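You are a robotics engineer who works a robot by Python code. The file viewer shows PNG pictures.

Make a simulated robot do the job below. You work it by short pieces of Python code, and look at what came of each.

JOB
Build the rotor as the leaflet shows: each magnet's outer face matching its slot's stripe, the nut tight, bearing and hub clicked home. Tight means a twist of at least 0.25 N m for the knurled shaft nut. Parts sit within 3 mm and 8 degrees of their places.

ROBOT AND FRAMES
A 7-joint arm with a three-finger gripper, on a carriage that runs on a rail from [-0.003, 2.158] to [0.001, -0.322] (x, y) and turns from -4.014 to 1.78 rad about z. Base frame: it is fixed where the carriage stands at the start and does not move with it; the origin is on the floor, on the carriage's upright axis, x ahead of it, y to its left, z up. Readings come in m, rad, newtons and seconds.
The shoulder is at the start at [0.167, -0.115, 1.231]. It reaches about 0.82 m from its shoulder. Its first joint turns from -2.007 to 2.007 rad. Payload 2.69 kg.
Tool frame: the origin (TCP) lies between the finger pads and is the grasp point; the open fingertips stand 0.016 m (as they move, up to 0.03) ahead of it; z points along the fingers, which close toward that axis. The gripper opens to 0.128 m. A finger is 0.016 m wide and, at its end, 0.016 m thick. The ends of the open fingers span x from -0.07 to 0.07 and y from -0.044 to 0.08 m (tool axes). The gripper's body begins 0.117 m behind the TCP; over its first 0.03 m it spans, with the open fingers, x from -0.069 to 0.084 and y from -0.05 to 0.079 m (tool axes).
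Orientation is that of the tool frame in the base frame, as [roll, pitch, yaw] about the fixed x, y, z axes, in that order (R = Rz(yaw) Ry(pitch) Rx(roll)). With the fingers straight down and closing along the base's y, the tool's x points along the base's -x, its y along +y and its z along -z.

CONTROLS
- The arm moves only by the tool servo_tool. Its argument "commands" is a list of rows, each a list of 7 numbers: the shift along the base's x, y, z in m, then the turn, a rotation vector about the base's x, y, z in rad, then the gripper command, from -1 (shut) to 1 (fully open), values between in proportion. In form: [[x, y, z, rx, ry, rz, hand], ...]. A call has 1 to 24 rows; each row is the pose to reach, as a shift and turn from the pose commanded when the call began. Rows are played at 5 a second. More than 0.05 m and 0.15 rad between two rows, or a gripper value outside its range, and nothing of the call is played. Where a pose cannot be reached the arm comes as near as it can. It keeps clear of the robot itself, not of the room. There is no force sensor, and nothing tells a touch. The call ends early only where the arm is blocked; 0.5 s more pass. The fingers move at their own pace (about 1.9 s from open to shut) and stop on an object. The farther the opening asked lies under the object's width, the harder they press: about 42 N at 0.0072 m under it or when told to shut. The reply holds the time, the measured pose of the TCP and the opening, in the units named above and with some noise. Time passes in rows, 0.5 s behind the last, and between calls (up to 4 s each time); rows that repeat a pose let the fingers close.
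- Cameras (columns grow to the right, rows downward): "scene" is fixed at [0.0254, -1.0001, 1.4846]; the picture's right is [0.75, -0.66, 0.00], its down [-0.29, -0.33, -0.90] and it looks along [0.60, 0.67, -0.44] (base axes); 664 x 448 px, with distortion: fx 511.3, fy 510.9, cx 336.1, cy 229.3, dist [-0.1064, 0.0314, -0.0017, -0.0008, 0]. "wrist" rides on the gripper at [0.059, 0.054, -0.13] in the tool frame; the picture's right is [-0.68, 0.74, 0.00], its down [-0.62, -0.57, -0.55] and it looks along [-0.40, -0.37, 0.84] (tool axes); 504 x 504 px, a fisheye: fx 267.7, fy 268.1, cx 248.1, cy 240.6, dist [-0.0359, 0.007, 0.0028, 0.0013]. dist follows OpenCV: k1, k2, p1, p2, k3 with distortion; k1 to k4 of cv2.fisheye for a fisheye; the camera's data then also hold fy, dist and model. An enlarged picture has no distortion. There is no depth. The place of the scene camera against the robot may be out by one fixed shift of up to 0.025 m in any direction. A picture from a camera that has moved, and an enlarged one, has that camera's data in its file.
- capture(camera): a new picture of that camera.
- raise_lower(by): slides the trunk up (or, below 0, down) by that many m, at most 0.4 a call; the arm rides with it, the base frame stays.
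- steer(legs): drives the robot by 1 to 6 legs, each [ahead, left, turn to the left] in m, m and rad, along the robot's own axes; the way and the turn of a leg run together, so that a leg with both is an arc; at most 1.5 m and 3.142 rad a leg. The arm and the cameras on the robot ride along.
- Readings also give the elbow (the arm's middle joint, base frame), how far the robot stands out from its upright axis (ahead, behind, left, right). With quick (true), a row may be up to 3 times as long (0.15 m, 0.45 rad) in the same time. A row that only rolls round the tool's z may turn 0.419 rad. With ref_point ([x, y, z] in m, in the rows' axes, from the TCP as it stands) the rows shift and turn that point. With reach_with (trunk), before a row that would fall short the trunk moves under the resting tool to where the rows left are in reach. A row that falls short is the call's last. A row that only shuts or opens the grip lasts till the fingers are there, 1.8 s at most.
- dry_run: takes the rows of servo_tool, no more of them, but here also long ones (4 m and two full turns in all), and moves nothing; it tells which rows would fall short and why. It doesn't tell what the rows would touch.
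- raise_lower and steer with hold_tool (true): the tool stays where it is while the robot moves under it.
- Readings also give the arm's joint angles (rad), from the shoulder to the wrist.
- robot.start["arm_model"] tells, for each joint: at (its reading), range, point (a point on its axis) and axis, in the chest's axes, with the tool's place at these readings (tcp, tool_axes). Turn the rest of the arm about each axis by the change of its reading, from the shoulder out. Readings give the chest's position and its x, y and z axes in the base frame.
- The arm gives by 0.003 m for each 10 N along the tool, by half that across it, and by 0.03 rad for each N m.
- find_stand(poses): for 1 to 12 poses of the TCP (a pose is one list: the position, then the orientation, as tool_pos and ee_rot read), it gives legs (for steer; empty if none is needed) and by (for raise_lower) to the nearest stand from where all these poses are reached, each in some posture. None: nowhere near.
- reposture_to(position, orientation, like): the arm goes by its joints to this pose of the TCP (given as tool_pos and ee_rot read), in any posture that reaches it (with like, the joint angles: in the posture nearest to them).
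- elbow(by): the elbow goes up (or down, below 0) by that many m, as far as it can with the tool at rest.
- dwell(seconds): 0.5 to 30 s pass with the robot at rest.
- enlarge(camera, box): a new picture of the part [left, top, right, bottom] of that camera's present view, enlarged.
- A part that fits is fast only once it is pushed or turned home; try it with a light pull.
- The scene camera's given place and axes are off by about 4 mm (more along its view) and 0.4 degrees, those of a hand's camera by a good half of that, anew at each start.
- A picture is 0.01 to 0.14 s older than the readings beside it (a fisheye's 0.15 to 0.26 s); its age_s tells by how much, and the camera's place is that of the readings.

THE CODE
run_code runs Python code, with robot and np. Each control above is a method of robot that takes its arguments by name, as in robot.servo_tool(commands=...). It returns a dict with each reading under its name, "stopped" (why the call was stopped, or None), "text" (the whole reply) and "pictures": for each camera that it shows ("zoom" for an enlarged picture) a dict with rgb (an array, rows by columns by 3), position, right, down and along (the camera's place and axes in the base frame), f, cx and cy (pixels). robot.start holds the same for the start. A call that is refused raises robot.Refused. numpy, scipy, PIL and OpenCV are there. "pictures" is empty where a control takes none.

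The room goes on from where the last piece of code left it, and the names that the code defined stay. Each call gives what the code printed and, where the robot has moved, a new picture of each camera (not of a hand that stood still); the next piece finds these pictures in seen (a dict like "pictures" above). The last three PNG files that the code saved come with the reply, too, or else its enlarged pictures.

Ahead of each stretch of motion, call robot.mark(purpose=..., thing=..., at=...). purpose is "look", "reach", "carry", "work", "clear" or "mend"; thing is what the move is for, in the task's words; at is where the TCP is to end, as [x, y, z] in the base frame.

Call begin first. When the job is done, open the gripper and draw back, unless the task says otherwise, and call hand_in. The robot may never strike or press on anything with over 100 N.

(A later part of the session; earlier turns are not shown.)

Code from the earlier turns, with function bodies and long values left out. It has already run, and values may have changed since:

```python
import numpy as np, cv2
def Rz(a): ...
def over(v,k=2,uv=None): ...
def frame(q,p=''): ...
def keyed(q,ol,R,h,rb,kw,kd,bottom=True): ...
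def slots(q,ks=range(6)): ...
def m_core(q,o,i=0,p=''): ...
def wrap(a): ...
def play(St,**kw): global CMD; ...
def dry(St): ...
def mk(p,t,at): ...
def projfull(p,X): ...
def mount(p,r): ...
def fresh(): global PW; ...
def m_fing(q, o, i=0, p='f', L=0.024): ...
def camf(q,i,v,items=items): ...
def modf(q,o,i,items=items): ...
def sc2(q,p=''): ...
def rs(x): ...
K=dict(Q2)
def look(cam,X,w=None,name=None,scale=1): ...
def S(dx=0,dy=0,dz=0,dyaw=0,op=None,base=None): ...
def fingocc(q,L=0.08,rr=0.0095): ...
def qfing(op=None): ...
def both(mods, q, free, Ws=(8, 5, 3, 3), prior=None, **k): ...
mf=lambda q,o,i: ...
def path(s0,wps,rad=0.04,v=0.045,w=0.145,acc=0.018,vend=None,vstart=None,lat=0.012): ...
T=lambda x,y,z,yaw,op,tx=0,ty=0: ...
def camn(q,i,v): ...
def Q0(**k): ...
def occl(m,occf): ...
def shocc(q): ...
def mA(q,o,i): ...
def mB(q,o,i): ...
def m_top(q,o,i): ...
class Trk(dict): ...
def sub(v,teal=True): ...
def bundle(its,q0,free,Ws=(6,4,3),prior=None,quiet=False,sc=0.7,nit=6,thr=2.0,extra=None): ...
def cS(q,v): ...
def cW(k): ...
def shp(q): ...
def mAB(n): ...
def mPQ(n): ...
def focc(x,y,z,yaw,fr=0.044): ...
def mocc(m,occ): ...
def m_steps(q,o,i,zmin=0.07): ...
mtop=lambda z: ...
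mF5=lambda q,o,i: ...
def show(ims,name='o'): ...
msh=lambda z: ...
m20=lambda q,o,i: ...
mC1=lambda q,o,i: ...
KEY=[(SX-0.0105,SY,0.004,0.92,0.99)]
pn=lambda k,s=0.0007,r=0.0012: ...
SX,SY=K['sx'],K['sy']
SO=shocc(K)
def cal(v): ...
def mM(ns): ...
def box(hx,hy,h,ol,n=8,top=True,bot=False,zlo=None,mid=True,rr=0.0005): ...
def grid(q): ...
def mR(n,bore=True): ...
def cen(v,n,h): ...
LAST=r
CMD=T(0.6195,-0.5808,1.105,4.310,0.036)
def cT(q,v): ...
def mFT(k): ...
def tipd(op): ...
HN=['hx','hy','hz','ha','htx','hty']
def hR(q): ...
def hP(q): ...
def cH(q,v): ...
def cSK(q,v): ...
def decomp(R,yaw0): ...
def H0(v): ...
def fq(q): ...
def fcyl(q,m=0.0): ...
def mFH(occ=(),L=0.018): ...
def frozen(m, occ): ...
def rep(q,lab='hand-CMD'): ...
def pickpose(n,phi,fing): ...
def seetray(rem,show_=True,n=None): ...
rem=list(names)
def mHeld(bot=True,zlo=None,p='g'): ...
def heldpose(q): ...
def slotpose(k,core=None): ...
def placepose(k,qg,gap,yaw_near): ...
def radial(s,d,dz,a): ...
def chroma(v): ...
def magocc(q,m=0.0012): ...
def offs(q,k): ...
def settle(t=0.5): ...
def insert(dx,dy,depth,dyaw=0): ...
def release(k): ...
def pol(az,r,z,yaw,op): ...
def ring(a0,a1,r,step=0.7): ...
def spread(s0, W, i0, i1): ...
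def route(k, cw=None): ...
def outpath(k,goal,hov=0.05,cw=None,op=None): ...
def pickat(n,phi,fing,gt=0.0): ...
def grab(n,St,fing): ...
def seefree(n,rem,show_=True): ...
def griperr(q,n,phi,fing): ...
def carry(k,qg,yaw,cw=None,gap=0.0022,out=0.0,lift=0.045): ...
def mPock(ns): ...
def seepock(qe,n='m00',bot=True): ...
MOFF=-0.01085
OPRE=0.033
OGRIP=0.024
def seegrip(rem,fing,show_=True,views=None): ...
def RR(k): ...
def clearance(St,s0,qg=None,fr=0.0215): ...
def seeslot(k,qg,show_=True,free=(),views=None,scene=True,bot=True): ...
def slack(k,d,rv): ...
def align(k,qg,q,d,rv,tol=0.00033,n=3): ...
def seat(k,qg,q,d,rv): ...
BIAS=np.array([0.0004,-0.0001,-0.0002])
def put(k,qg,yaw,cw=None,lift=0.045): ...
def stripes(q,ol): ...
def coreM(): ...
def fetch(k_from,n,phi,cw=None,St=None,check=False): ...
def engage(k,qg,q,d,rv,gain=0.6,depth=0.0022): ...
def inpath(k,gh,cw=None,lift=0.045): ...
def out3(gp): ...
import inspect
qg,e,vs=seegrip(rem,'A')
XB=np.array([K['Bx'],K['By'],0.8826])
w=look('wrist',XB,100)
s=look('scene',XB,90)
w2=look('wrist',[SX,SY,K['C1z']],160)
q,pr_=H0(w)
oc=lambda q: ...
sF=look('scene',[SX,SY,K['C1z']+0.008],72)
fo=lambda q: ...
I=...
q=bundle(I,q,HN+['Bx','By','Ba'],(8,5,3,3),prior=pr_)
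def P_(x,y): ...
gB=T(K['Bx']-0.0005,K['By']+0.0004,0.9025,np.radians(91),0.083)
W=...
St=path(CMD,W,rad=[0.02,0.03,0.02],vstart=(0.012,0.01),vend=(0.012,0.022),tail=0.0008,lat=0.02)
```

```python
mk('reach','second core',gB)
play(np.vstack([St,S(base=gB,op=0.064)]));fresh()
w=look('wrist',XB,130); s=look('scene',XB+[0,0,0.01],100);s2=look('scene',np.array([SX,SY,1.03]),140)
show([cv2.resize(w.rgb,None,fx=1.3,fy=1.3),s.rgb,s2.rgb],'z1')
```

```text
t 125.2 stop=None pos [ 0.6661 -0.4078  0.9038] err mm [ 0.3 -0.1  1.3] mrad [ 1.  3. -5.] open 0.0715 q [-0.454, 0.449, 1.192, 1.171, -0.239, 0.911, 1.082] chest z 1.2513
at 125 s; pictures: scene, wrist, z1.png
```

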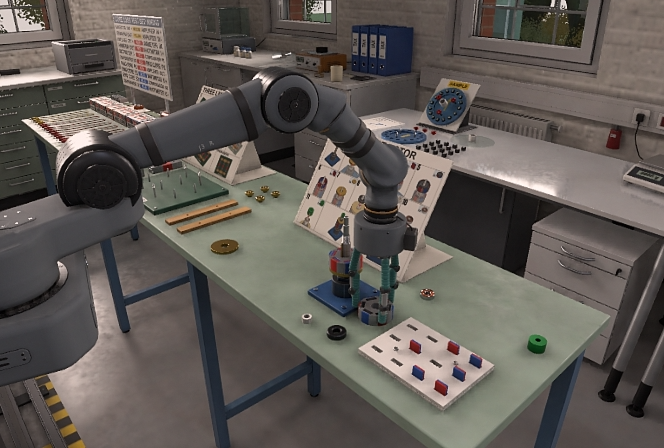

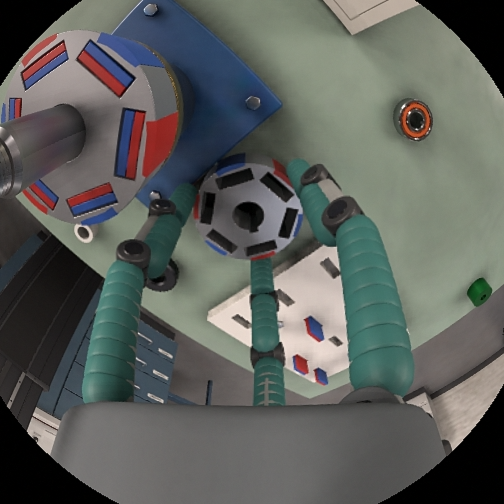

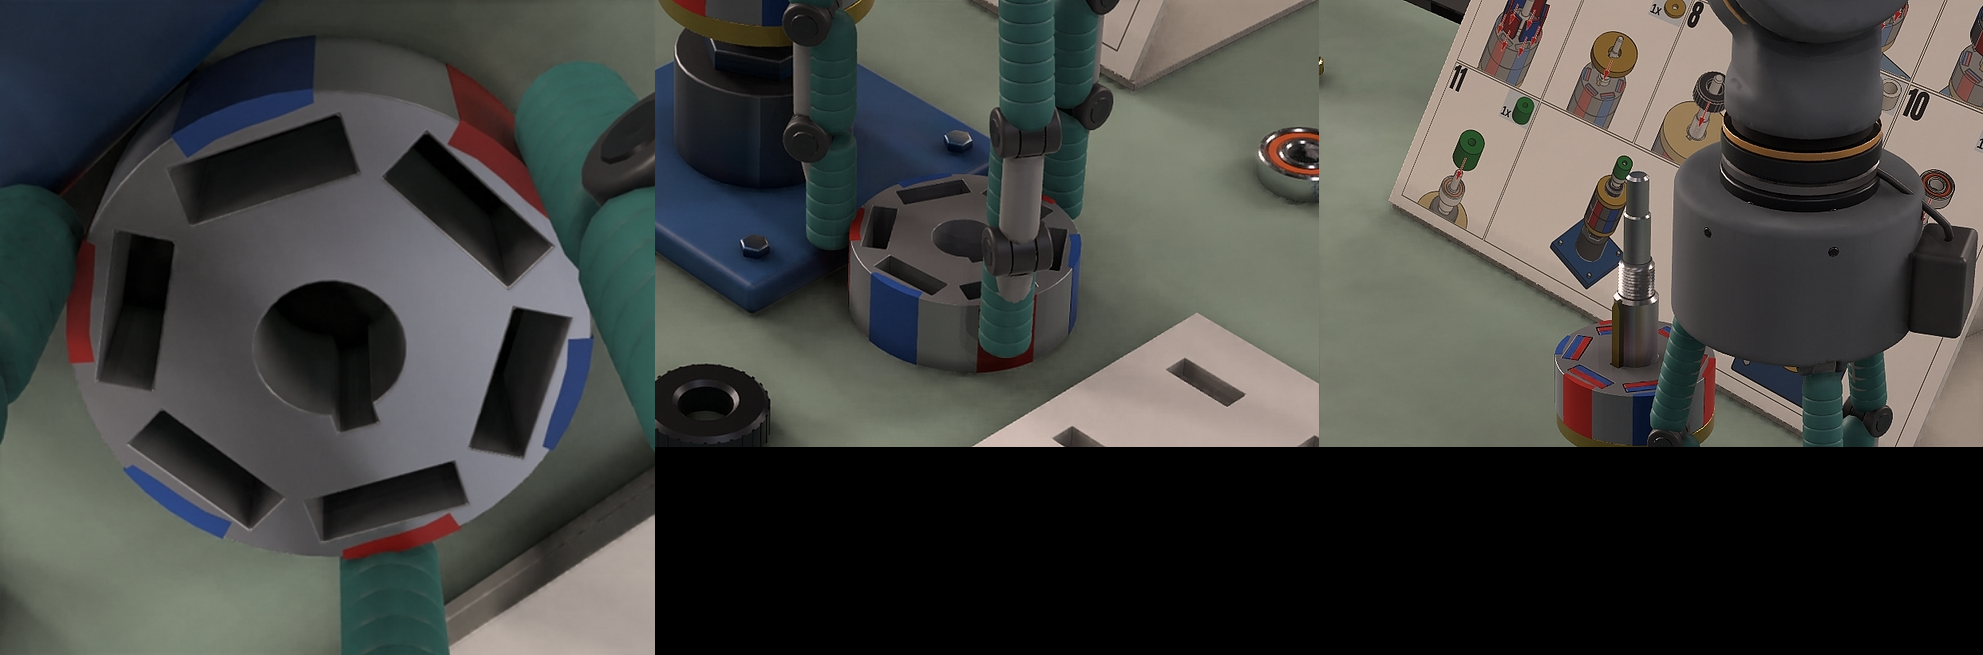

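```python
q,pr_=H0(w)
fo=lambda q:fcyl(q,-0.0012)+[(K['Bx'],K['By'],0.035,0.85,0.8824)]
I=[(sub(w),frozen(mAB('B'),lambda q:fcyl(q,0.0005)),cH),(sub(s),frozen(mAB('B'),lambda q:fcyl(q,0.0005)),cSK),(sub(s,False),frozen(mFH(),fo),cSK)]
q=bundle(I,q,HN+['Bx','By','Ba'],(8,5,3,3),prior=pr_);e=rep(q)
rel=Rz(-q['ha'])@(np.array([q['Bx'],q['By'],K['tz']])-hP(q));rela=wrap(q['Ba']-q['ha']);print(rel*1e3,rela)
yawf=wrap(3.150-rela);print(yawf)
Pf=np.array([SX,SY,1.019])-Rz(yawf)@rel-BIAS
gS=T(*Pf,yawf+0.002,0.064)
W=[S(dz=0.10),T(CMD[0],CMD[1]+0.004,1.135,CMD[3]-0.45,0.064),T(Pf[0],Pf[1],1.135,gS[3],0.064),gS]
St=path(CMD,W,rad=[0.02,0.04,0.022],vstart=(0.012,0.01),vend=(0.012,0.045),tail=0.0008,lat=0.02)
print(np.round(St,4));print(dry(St),clearance(St,CMD))
for x in St: print(round((np.hypot(x[0]-SX,x[1]-SY))*1e3,1),round((x[2]+rel[2]-1.0498)*1e3,1),end=' | ')
```

```text
hx=666.45(0.06) hy=-408.57(0.06) hz=903.52(0.08) ha=1583.24(0.57) htx=0.90(0.58) hty=3.19(0.59) Bx=666.36(0.06) By=-408.59(0.06) Ba=-1985.26(1.40) | 292/307 0.31 ; 203/208 0.17 ; 99/103 0.43
hand-CMD mm [ 0.61 -0.88  1.02] yaw,tx,ty mrad [-5.   0.9  3.2]
[ -0.0218   0.0939 -45.9224] 2.714680684109447
0.43531931589055306
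[[ 0.6658 -0.4077  0.911   1.5882  0.      0.      0.064 ]
 [ 0.6658 -0.4077  0.9295  1.5882  0.      0.      0.064 ]
 [ 0.6658 -0.4077  0.9642  1.5882  0.      0.      0.064 ]
 [ 0.6658 -0.4075  1.007   1.5628  0.      0.      0.064 ]
 [ 0.6658 -0.4063  1.0483  1.4326  0.      0.      0.064 ]
 [ 0.6658 -0.4051  1.0889  1.2947  0.      0.      0.064 ]
 [ 0.6661 -0.3992  1.1183  1.1573  0.      0.      0.064 ]
 [ 0.6666 -0.3861  1.1305  1.0194  0.      0.      0.064 ]
 [ 0.6674 -0.3697  1.1348  0.8815  0.      0.      0.064 ]
 [ 0.6682 -0.3516  1.135   0.7435  0.      0.      0.064 ]
 [ 0.669  -0.3333  1.135   0.6056  0.      0.      0.064 ]
 [ 0.6696 -0.3183  1.131   0.492   0.      0.      0.064 ]
 [ 0.67   -0.3112  1.1155  0.4379  0.      0.      0.064 ]
 [ 0.67   -0.3111  1.1029  0.4373  0.      0.      0.064 ]
 [ 0.67   -0.3111  1.0915  0.4373  0.      0.      0.064 ]
 [ 0.67   -0.3111  1.0801  0.4373  0.      0.      0.064 ]
 [ 0.67   -0.3111  1.0703  0.4373  0.      0.      0.064 ]
 [ 0.67   -0.3111  1.0665  0.4373  0.      0.      0.064 ]
 [ 0.67   -0.3111  1.0651  0.4373  0.      0.      0.064 ]]
every row is in reach (24.8, 13.1)
96.7 -184.7 | 96.7 -166.3 | 96.7 -131.6 | 96.4 -88.8 | 95.3 -47.4 | 94.1 -6.8 | 88.2 22.5 | 75.1 34.8 | 58.6 39.0 | 40.5 39.3 | 22.2 39.3 | 7.2 35.3 | 0.3 19.8 | 0.3 7.2 | 0.3 -4.2 | 0.3 -15.7 | 0.3 -25.4 | 0.3 -29.2 | 0.3 -30.6 |
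at 125 s; pictures: scene, wrist
```

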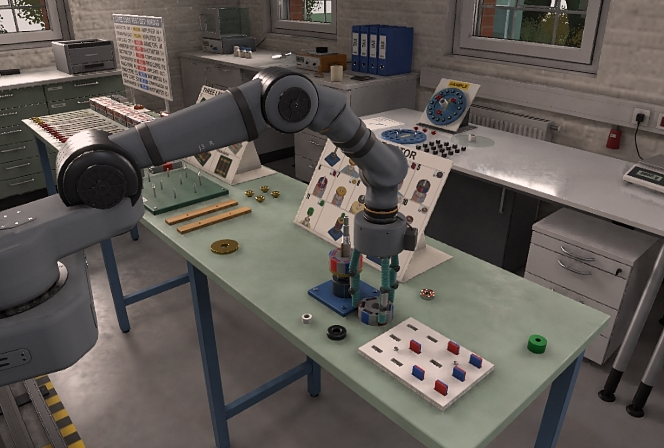

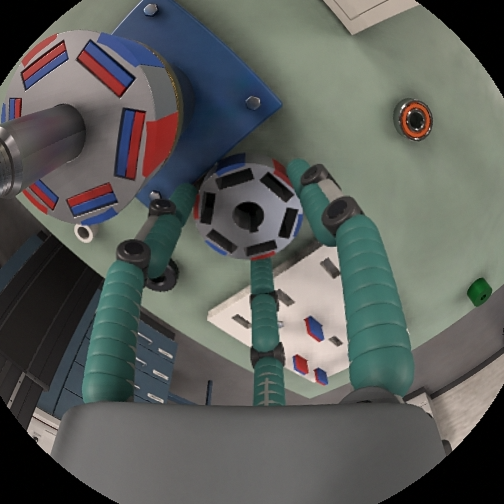

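```python
gS[2]=1.056-rel[2]
W=[S(dz=0.10),T(CMD[0],CMD[1]+0.004,1.132,CMD[3]-0.45,0.064),T(Pf[0],Pf[1],1.132,gS[3],0.064),gS]
St=path(CMD,W,rad=[0.02,0.04,0.022],vstart=(0.012,0.01),vend=(0.012,0.01),tail=0.0008,lat=0.02)
print(len(St),dry(St))
mk('carry','second core',T(Pf[0],Pf[1],0.9601-rel[2],gS[3],0.064))
play(St);settle()
def seeC2(guess,show_=True,ztop=0.07):
    X=np.array([SX,SY,guess]);w=look('wrist',X,140);w2=look('wrist',[SX,SY,K['C1z']],200);s=look('scene',X-[0,0,0.008],90);s2=look('scene',[SX,SY,K['C1z']],80)
    q,pr_=H0(w);q.update(C2x=q['hx'],C2y=q['hy'],C2z=q['hz']+rel[2]+K['ch'],C2a=q['ha']+rela,C2tx=0,C2ty=0)
    c2=lambda q:[(q['C2x'],q['C2y'],0.0358,q['C2z']-K['ch'],q['C2z']-0.0005)]
    m2=lambda q,o,i:m_core(q,o,i,'C2')
    I=[(sub(w),frozen(m2,lambda q:fcyl(q,0.0005)+SO),cH),(sub(s),frozen(m2,lambda q:fcyl(q,0.0005)+SO),cSK),(sub(s,False),frozen(mFH(),lambda q:fcyl(q,-0.0012)+c2(q)),cSK),
       (sub(w2),frozen(coreM(),lambda q:fcyl(q,0.0005)+SO+KEY+c2(q)),cH),(sub(s2),frozen(coreM(),lambda q:fcyl(q,0.0005)+SO+KEY+c2(q)),cSK),(sub(s),frozen(mtop(ztop),lambda q:fcyl(q,0)+c2(q)),cSK)]
    C=['C2x','C2y','C2z','C2a','C2tx','C2ty']
    q=bundle(I,q,HN+C,(10,7,5,3,3),prior={**pr_,'C2tx':(0,0.02),'C2ty':(0,0.02)});rep(q)
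    R,t=frame(q,'C2');b=t-R[:,2]*K['ch'];print('bottom-shaft mm',((b-[SX,SY,K['C1z']])*1e3).round(2),'key mrad',round(wrap(q['C2a']-K['sa'])*1e3,1),'vs C1',round(wrap(q['C2a']-K['C1a'])*1e3,1),'slip mm',round((b[2]-q['hz']-rel[2])*1e3,2))
    if show_: show([over(I[0][0],1.3),over(I[3][0],1.1),over(I[1][0],1.2)],'z1')
    return q,b
q,b=seeC2(1.08)
```

```text
15 every row is in reach
t 128.8 stop=None pos [ 0.6723 -0.3114  1.1025] err mm [ 2.3 -0.3  0.6] mrad [-1.  2.  6.] open 0.0715 q [-0.672, 0.524, 0.852, 1.007, -0.45, 1.529, 2.162] chest z 1.2514
t 129.3 stop=None pos [ 0.6723 -0.3114  1.1026] err mm [ 2.3 -0.3  0.7] mrad [-1.  2.  6.] open 0.0715 q [-0.672, 0.524, 0.852, 1.007, -0.45, 1.529, 2.164] chest z 1.2515
hx=671.44(0.10) hy=-310.90(0.10) hz=1101.60(0.09) ha=442.44(0.57) htx=-1.60(0.55) hty=1.77(0.56) C2x=671.43(0.10) C2y=-310.80(0.10) C2z=1080.41(0.06) C2a=3156.10(1.56) C2tx=-6.35(1.62) C2ty=2.22(1.51) | 290/306 0.45 ; 281/281 0.32 ; 96/108 0.66 ; 77/85 0.20 ; 141/144 0.40 ; 48/51 0.21
hand-CMD mm [ 1.48  0.21 -0.33] yaw,tx,ty mrad [ 5.1 -1.6  1.8]
bottom-shaft mm [ 1.07  0.17 95.57] key mrad 10.7 vs C1 0.5 slip mm -0.02
at 129 s; pictures: scene, wrist, z1.png
```

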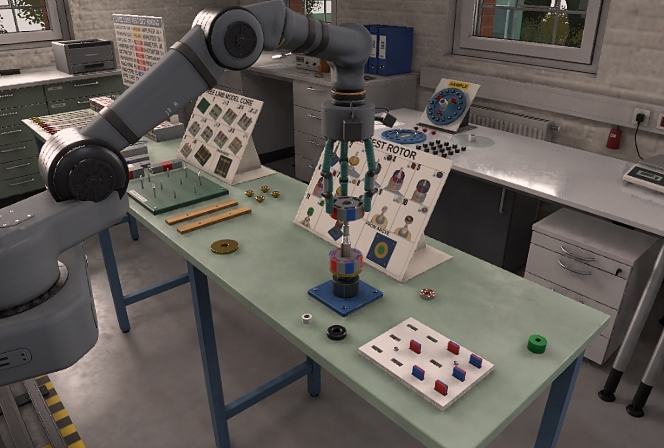

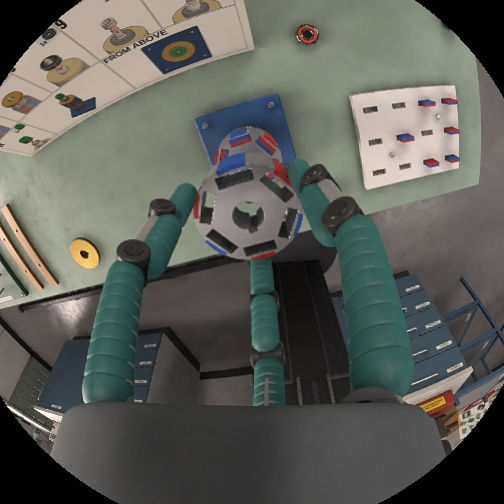

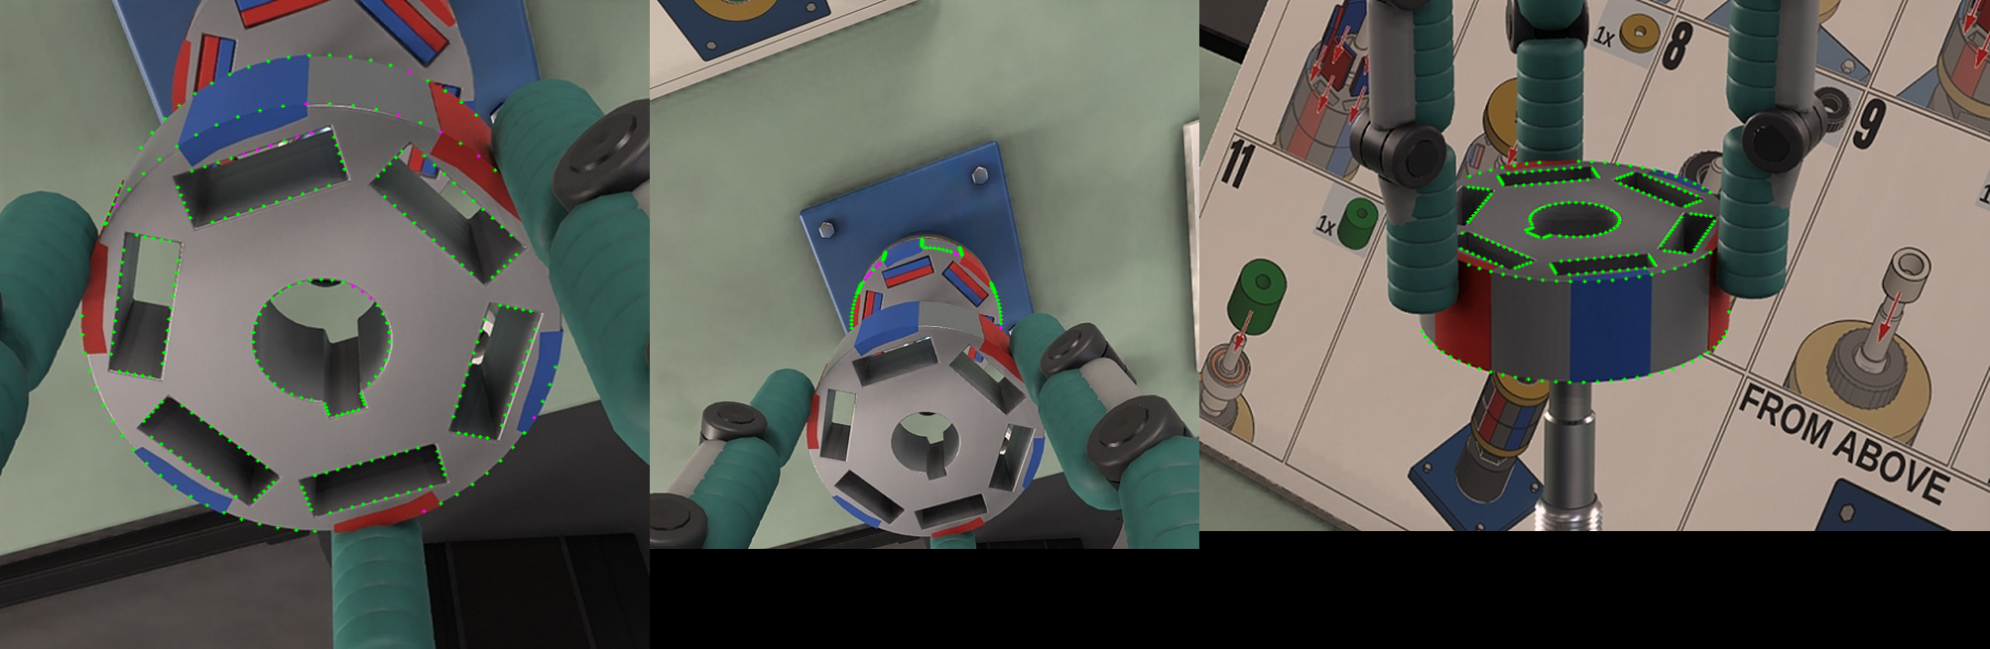

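```python
g1=S(-0.0008,0.0,0.984-b[2],-0.004)
W=[S(-0.0008,0,-0.03,-0.004),g1]
St=path(CMD,W,rad=[0.01],v=0.02,vstart=(0.012,0.006),vend=(0.004,0.016),tail=0.0008)
print(np.round(St[:,2]+rel[2],4))
play(St);fresh();q,b=seeC2(1.008,ztop=0.082)
```

```text
[1.048  1.03   1.0112 1.0002 0.9964 0.9927 0.9889 0.9857 0.9843]
t 131.6 stop=None pos [ 0.6716 -0.3112  1.0308] err mm [ 2.4 -0.1  0.5] mrad [-2.  5. -1.] open 0.0715 q [-0.745, 0.62, 0.96, 1.093, -0.36, 1.286, 2.236] chest z 1.2514
hx=670.61(0.08) hy=-311.34(0.08) hz=1030.22(0.09) ha=433.59(0.57) htx=-0.99(0.58) hty=3.79(0.58) C2x=670.55(0.08) C2y=-311.24(0.07) C2z=1009.04(0.06) C2a=3146.88(1.66) C2tx=-3.69(1.74) C2ty=4.04(1.64) | 265/274 0.46 ; 246/254 0.22 ; 95/108 0.78 ; 57/64 0.14 ; 118/123 0.40 ; 79/81 0.19
hand-CMD mm [ 1.44 -0.23 -0.05] yaw,tx,ty mrad [ 0.3 -1.   3.8]
bottom-shaft mm [ 0.15 -0.2  24.2 ] key mrad 1.5 vs C1 -8.7 slip mm -0.01
at 132 s; pictures: scene, wrist, z1.png
```

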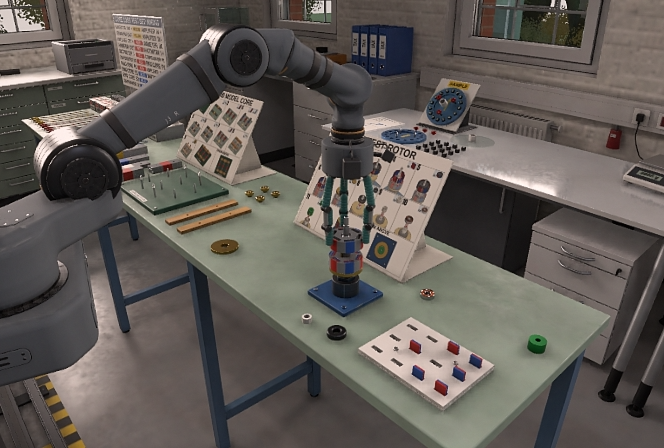

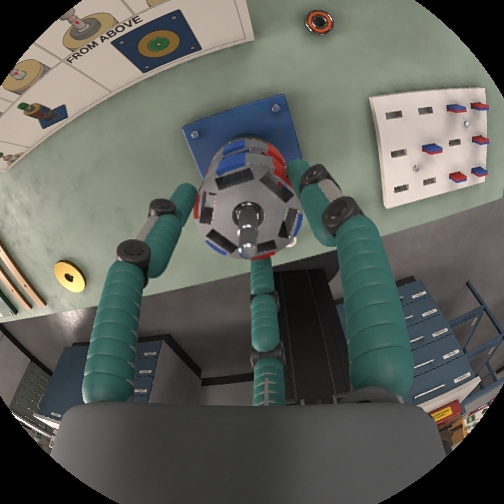

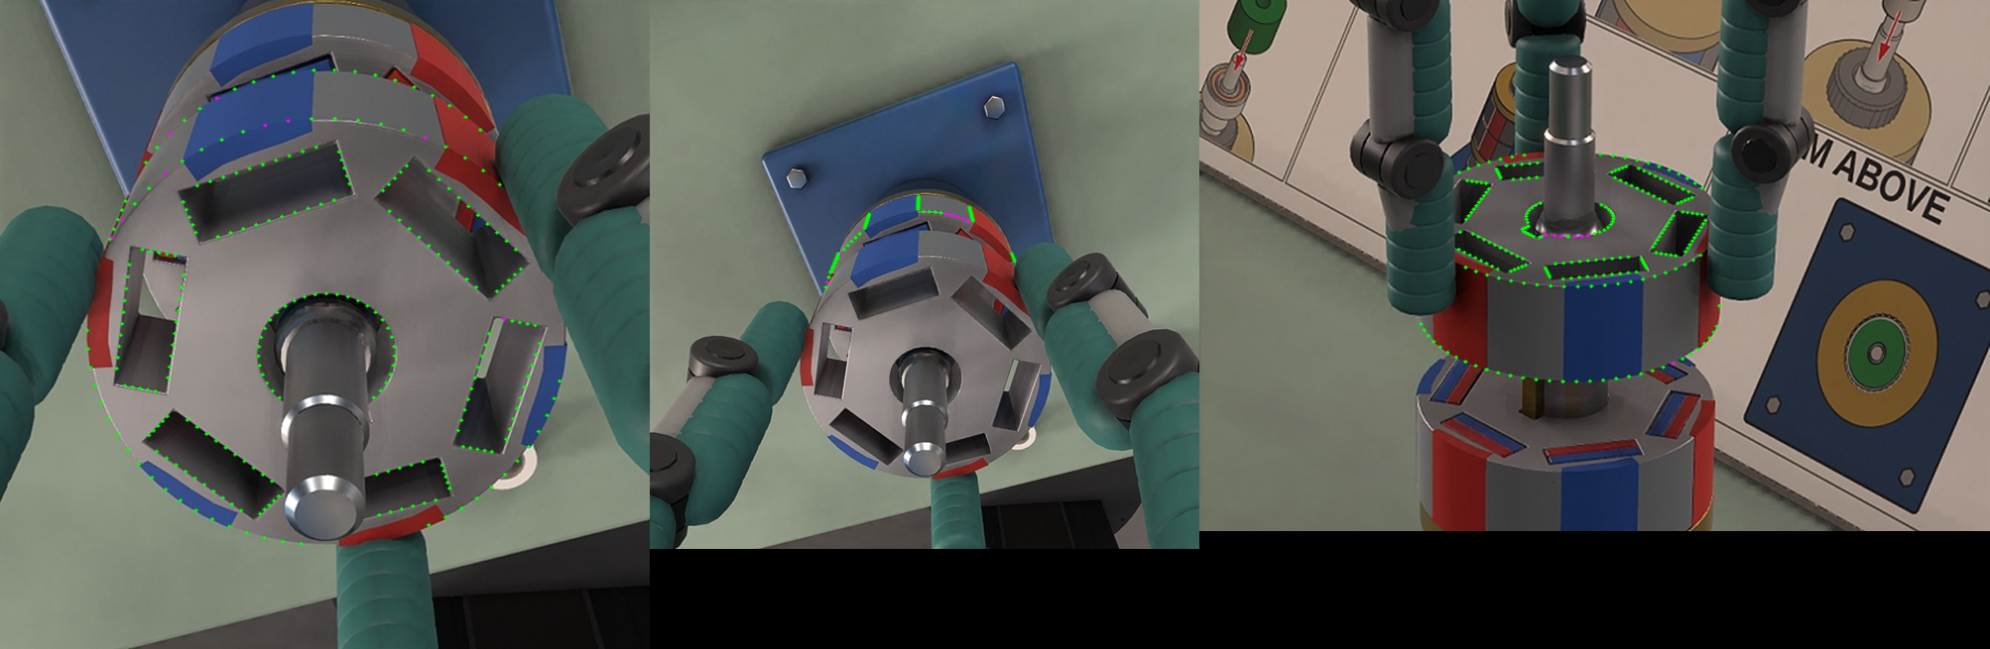

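```python
D=b[2]-K['C1z']+0.0003
play([S(0,0,-D*f) for f in(0.2,0.5,0.78,0.94,1)]);fresh()
q,b=seeC2(0.985,ztop=0.066)
```

```text
t 132.9 stop=None pos [ 0.6704 -0.311   1.0054] err mm [ 1.2  0.1 -0.4] mrad [ 2. -1. -1.] open 0.0715 q [-0.763, 0.644, 1.002, 1.11, -0.33, 1.21, 2.253] chest z 1.2515
hx=670.20(0.07) hy=-311.50(0.07) hz=1006.28(0.09) ha=432.18(0.57) htx=2.38(0.58) hty=-0.89(0.58) C2x=670.24(0.07) C2y=-311.34(0.07) C2z=985.13(0.06) C2a=3145.52(1.60) C2tx=-1.56(1.84) C2ty=-0.58(1.71) | 233/251 0.32 ; 222/240 0.24 ; 87/110 0.91 ; 49/51 0.10 ; 84/87 0.36 ; 35/35 0.08
hand-CMD mm [ 1.04 -0.39  0.51] yaw,tx,ty mrad [-1.1  2.4 -0.9]
bottom-shaft mm [-0.05 -0.25  0.29] key mrad 0.1 vs C1 -10.1 slip mm 0.01
at 133 s; pictures: scene, wrist, z1.png
```

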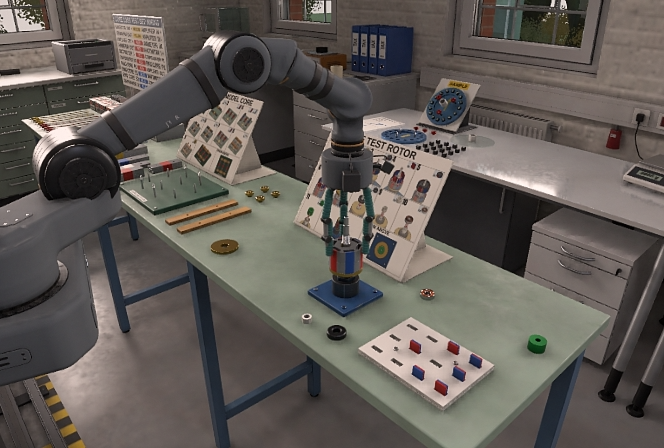

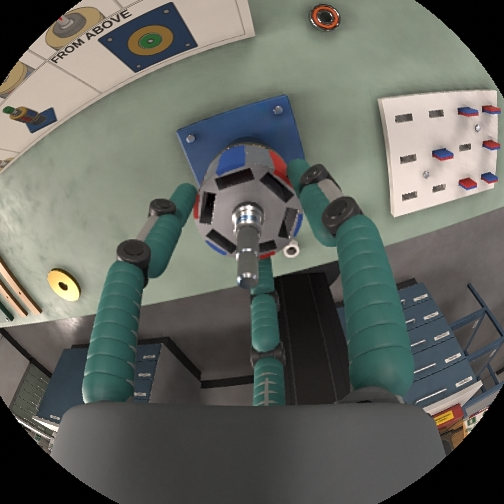

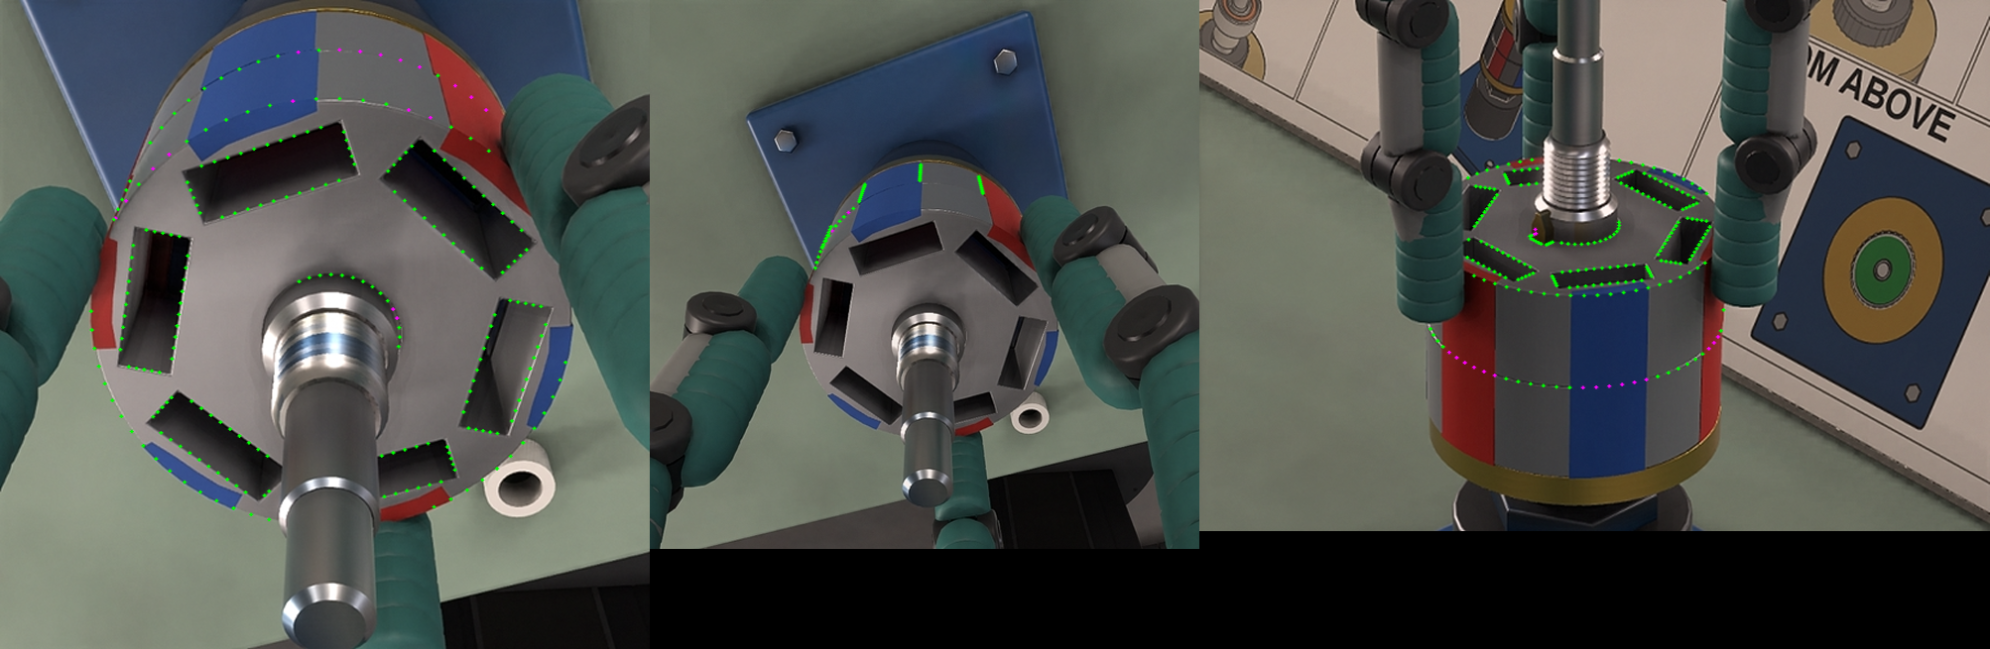

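```python
K.update(C2x=q['C2x'],C2y=q['C2y'],C2z=0.9851,C2a=q['C2a']);CORE='C2';FILLED=[]
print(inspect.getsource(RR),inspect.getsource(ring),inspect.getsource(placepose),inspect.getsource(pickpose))
gp=pickat('m02',0,'A');gp[3]+=0.002
s0=S(op=0.082)
W=[S(dz=0.022,base=s0),T(SX+0.008,SY-0.06,1.034,CMD[3]+0.2,0.07),T(gp[0]+0.03,gp[1]+0.10,1.0,1.25,OPRE),S(dz=0.05,base=gp),gp]
St=path(s0,W,rad=[0.012,0.04,0.04,0.03],vstart=(0.012,0.012),vend=(0.012,0.022),tail=0.0008,lat=0.02)
print(np.round(St,4),clearance(St,s0),dry(np.vstack([s0,St])))
```

```text
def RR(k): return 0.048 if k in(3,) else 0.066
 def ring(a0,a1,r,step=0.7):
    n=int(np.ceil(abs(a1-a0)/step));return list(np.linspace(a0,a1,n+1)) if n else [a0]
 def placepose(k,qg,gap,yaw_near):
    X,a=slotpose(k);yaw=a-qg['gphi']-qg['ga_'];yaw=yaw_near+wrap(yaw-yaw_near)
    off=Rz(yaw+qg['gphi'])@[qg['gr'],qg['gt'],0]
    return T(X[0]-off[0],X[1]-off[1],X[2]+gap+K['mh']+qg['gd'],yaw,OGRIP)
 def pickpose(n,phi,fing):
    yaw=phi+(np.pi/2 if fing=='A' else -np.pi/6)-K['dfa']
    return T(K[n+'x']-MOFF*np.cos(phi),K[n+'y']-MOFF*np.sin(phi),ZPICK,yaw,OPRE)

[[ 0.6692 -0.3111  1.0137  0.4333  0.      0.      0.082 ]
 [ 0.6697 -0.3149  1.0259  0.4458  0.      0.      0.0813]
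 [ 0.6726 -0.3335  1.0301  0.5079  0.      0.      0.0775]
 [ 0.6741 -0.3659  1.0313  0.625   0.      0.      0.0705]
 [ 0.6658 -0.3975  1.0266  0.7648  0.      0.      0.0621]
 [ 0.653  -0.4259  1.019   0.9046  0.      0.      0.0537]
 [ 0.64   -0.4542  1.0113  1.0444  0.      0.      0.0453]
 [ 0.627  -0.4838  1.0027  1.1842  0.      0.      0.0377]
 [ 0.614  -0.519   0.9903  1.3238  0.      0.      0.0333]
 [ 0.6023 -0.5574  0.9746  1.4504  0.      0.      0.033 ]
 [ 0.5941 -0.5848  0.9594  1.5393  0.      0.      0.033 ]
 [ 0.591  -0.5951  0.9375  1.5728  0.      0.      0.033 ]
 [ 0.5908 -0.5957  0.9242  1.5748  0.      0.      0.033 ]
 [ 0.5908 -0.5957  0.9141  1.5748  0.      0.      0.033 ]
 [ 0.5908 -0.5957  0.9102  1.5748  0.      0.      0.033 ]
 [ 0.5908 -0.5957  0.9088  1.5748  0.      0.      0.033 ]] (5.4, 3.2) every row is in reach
at 133 s; pictures: scene, wrist
```

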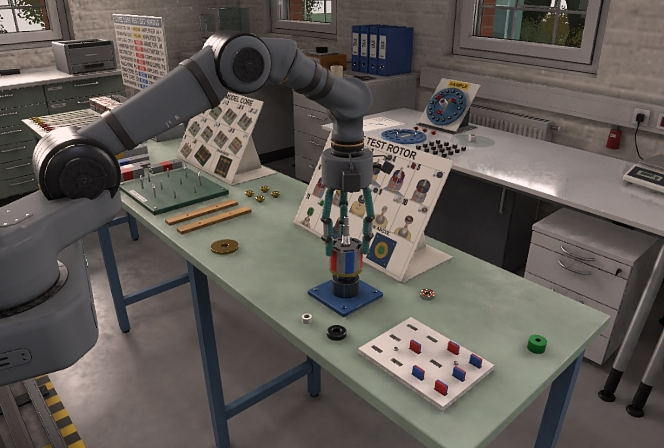

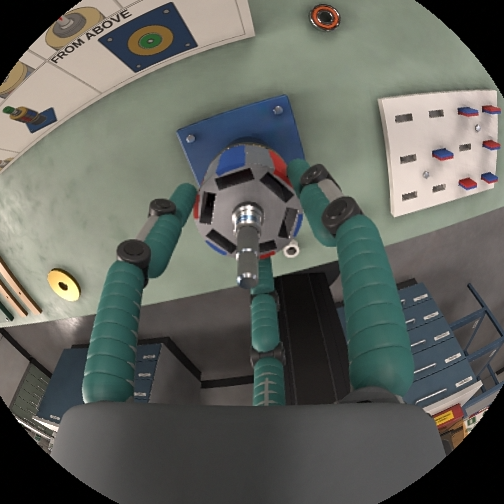

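```python
W=[S(dz=0.022,base=s0),T(SX+0.016,SY-0.06,1.034,CMD[3]+0.12,0.074),T(gp[0]+0.035,gp[1]+0.10,1.0,1.2,OPRE),S(dz=0.05,base=gp),gp]
St=path(s0,W,rad=[0.012,0.04,0.04,0.03],vstart=(0.012,0.012),vend=(0.012,0.022),tail=0.0008,lat=0.02)
print(clearance(St,s0))
def fetch(k_from,n,phi,cw=None,St=None,check=False):
    gp=pickat(n,phi,'A');gp[3]+=0.002
    if St is None: St=outpath(k_from,gp,cw=cw)
    t=dry(St);c=clearance(St,CMD);print(len(St),t,c)
    assert t.startswith('every row') and c[0]>2 and c[1]>1
    mk('reach','magnet',St[-1])
    if check:
        play(St);settle();q,e=seefree(n,rem);d,dy=griperr(q,n,phi,'A')
        assert abs(d[0])<0.003 and abs(d[1])<0.002 and abs(e[2])<0.002,'off'
        if abs(d[0])>0.0012 or abs(d[1])>0.0008: play([S(0.7*d[0],0.6*d[1]),S(0.7*d[0],0.6*d[1],op=OGRIP)])
        else: play([S(op=OGRIP)])
    else: play(np.vstack([St,S(base=St[-1],op=OGRIP)]))
    fresh();rem.remove(n)
    global qg
    qg,e,vs=seegrip(rem,'A');qg['gt']=0
    assert abs(qg['gr']-MOFF)<0.0022 and abs(qg['ga_'])<0.07 and 0.0255<LAST['opening']<0.0285,'odd grip'
    return qg
mk('clear','second core',s0);play([s0]);fresh()
q,b=seeC2.__call__(0.985,False,0.066) if False else (q,b)
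qg=fetch(None,'m02',0,St=St,check=True)
```

```text
(12.1, 3.3)
t 134.3 stop=None pos [ 0.6697 -0.3098  1.0055] err mm [ 0.5  1.3 -0.3] mrad [ 4. -0. -1.] open 0.0826 q [-0.763, 0.642, 1.005, 1.107, -0.328, 1.208, 2.255] chest z 1.2515
16 every row is in reach (12.1, 3.3)
t 137.8 stop=None pos [ 0.5917 -0.5959  0.9083] err mm [ 0.9 -0.2 -0.5] mrad [ 1.  5. -4.] open 0.0337 q [-0.286, 0.668, 1.173, 1.203, -0.241, 0.897, 0.716] chest z 1.2526
t 138.3 stop=None pos [ 0.5917 -0.5958  0.9084] err mm [ 0.9 -0.1 -0.4] mrad [ 1.  5. -4.] open 0.0337 q [-0.288, 0.668, 1.173, 1.204, -0.241, 0.895, 0.716] chest z 1.2526
hx=591.42(0.04) hy=-596.09(0.05) hz=907.92(0.09) ha=1572.24(0.52) htx=0.69(0.59) hty=4.91(0.59) td=31.47(0.07) fr=24.63(0.03) m02x=580.45(0.07) m02y=-595.83(0.09) m02a=-0.19(4.80) m02tx=-0.16(4.51) m02ty=0.68(4.71) | 144/145 0.17 ; 84/89 0.30 ; 59/75 0.70 ; 32/33 0.11 ; 21/21 0.31
hand-CMD mm [ 0.6  -0.34 -0.88] yaw,tx,ty mrad [-2.6  0.7  4.9]
to go mm [0.   0.24] yaw mrad 0.4
t 138.9 stop=None pos [ 0.5917 -0.5958  0.9084] err mm [ 0.9 -0.1 -0.4] mrad [ 1.  5. -4.] open 0.027 q [-0.288, 0.668, 1.173, 1.204, -0.241, 0.895, 0.716] chest z 1.2526
hx=591.46(0.05) hy=-596.06(0.05) hz=907.87(0.11) ha=1572.30(0.53) htx=0.69(0.59) hty=4.92(0.59) td=31.09(0.08) fr=21.56(0.03) gr=-10.58(0.05) gt=-0.01(0.15) gd=20.48(0.09) ga_=-5.97(7.21) gtx=-1.50(9.73) gty=2.09(11.42) | 144/145 0.16 ; 77/77 0.36 ; 70/78 0.40 ; 36/36 0.11 ; 29/29 0.26
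hand-CMD mm [ 0.65 -0.32 -0.94] yaw,tx,ty mrad [-2.5  0.7  4.9]
at 139 s; pictures: scene, wrist, z1.png
```

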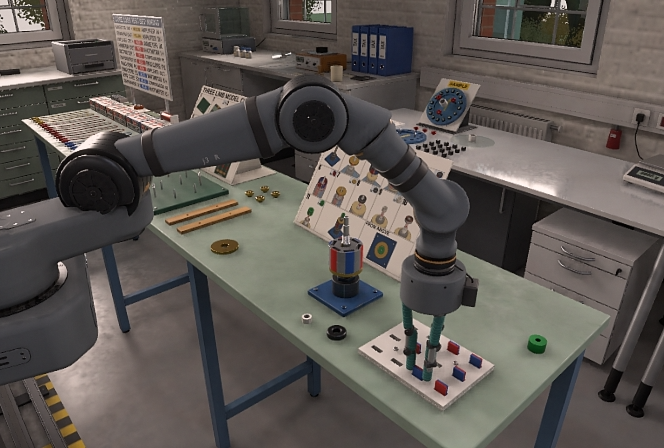

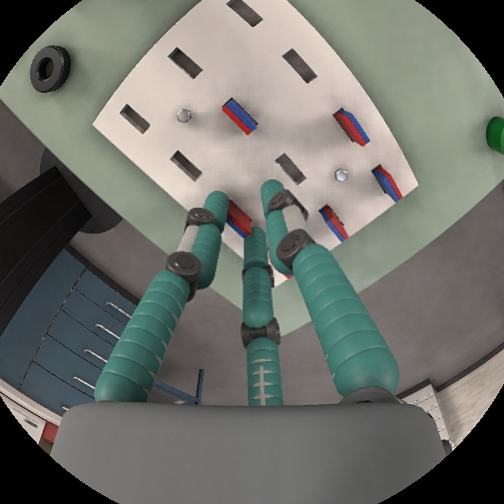

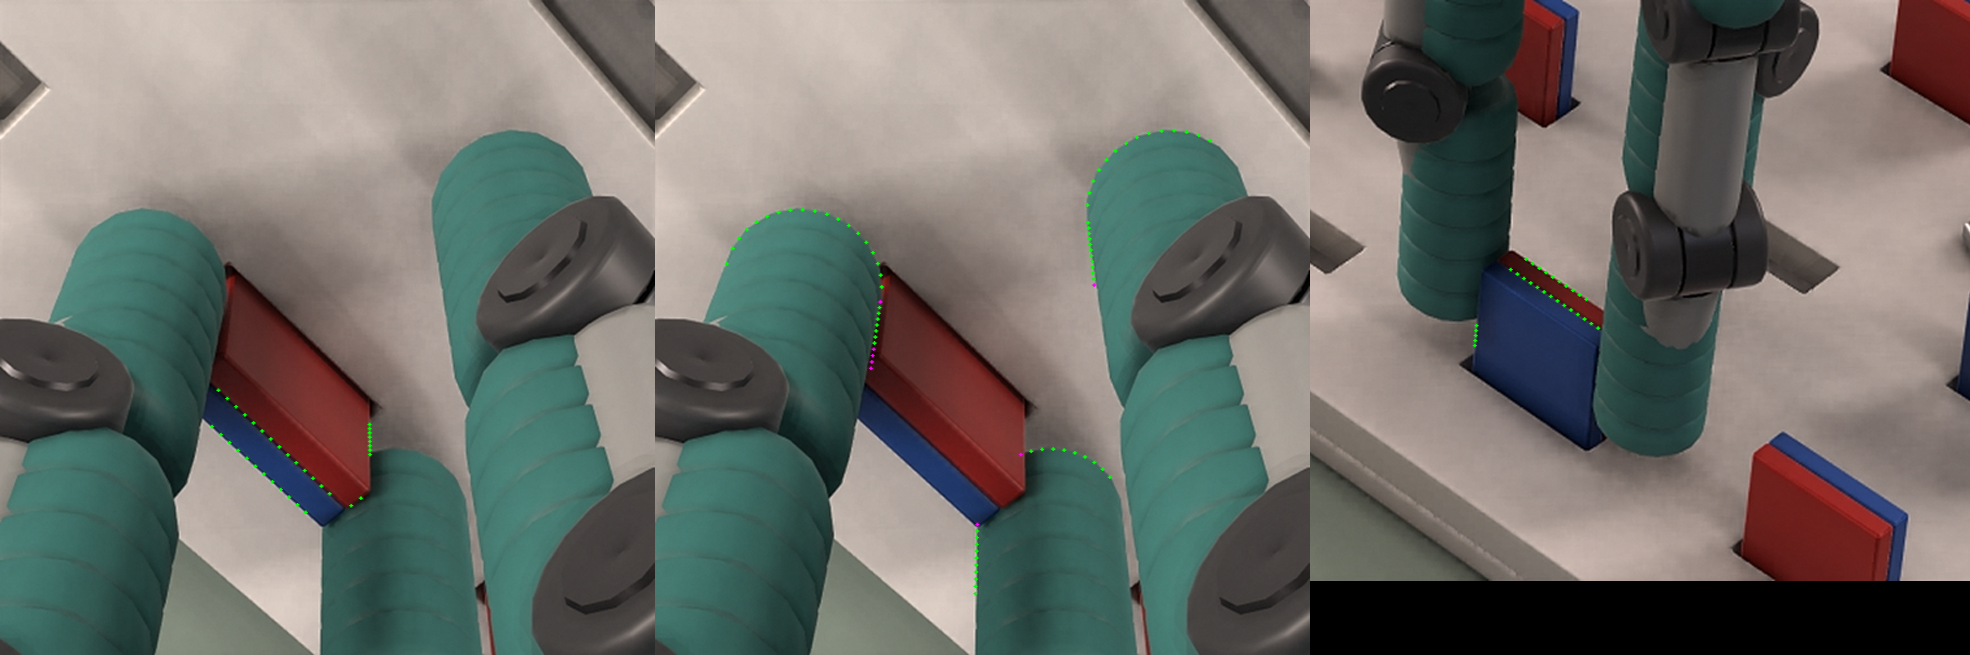

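```python
s=look('scene',[SX,SY,0.978],66)
I=[(sub(s),frozen(coreM(),SO+KEY),cSK)]
qq=bundle(I,dict(K),['C2x','C2y','C2a'],(5,3,3))
K['C2a']=qq['C2a'];K['C2x']=(K['C2x']+qq['C2x'])/2;K['C2y']=(K['C2y']+qq['C2y'])/2
q,d,rv=put(2,qg,0.54)
```

```text
C2x=670.24(0.05) C2y=-311.34(0.05) C2a=3148.08(1.65) | 305/308 0.23
16 every row is in reach (10.7, 2.2)
t 142.4 stop=None pos [ 0.6884 -0.3437  1.0318] err mm [-0.5 -0.1 -0.7] mrad [-1.  2. -1.] open 0.0262 q [-0.611, 0.51, 1.016, 0.972, -0.387, 1.365, 2.082] chest z 1.2526
t 142.9 stop=None pos [ 0.6884 -0.3439  1.0318] err mm [-0.5 -0.3 -0.7] mrad [-1.  2. -1.] open 0.0262 q [-0.611, 0.508, 1.016, 0.972, -0.387, 1.365, 2.082] chest z 1.2526
hx=689.41(0.06) hy=-344.15(0.06) hz=1031.45(0.07) ha=537.00(0.57) htx=-0.61(0.57) hty=1.14(0.58) gr=-10.54(0.05) gt=0.04(0.06) gd=20.51(0.08) ga_=-5.11(4.35) gtx=1.69(3.88) gty=-6.96(2.33) C2x=670.16(0.05) C2y=-311.44(0.05) C2a=3146.95(1.18) | 142/151 0.23 ; 59/64 0.36 ; 102/109 0.36 ; 50/51 0.15 ; 33/33 0.31 ; 235/244 0.28 ; 0/0 -1.00
hand-CMD mm [ 0.54 -0.56 -1.02] yaw,tx,ty mrad [-1.1 -0.6  1.1]
bottom-slot: xyz [ 0.39 -0.5   1.15] radial,tang [0.63 0.08] rot xyz mrad [-5.7 -3.9  0.9] about rad,tang [ 0.4 -6.9]
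t 144.0 stop=None pos [ 0.69   -0.342   1.0291] err mm [ 1.4  1.3 -0. ] mrad [-1.  2. -1.] open 0.0262 q [-0.614, 0.513, 1.021, 0.976, -0.384, 1.354, 2.084] chest z 1.2526
hx=688.93(0.06) hy=-343.71(0.06) hz=1028.54(0.07) ha=537.51(0.58) htx=-0.83(0.57) hty=2.00(0.58) gr=-10.55(0.05) gt=-0.00(0.07) gd=20.50(0.10) ga_=-3.93(6.39) gtx=1.52(4.80) gty=-7.06(11.88) C2x=670.19(0.05) C2y=-311.50(0.05) C2a=3145.66(1.20) | 143/148 0.38 ; 57/61 0.46 ; 106/109 0.61 ; 28/28 0.08 ; 0/0 -1.00 ; 228/240 0.29 ; 0/0 -1.00
hand-CMD mm [ 0.29 -0.42 -0.59] yaw,tx,ty mrad [-0.6 -0.8  2. ]
bottom-slot: xyz [-0.19 -0.02 -1.76] radial,tang [-0.08 -0.17] rot xyz mrad [-6.1 -2.9  3.9] about rad,tang [-0.6 -6.8]
at 144 s; pictures: scene, wrist, z1.png
```

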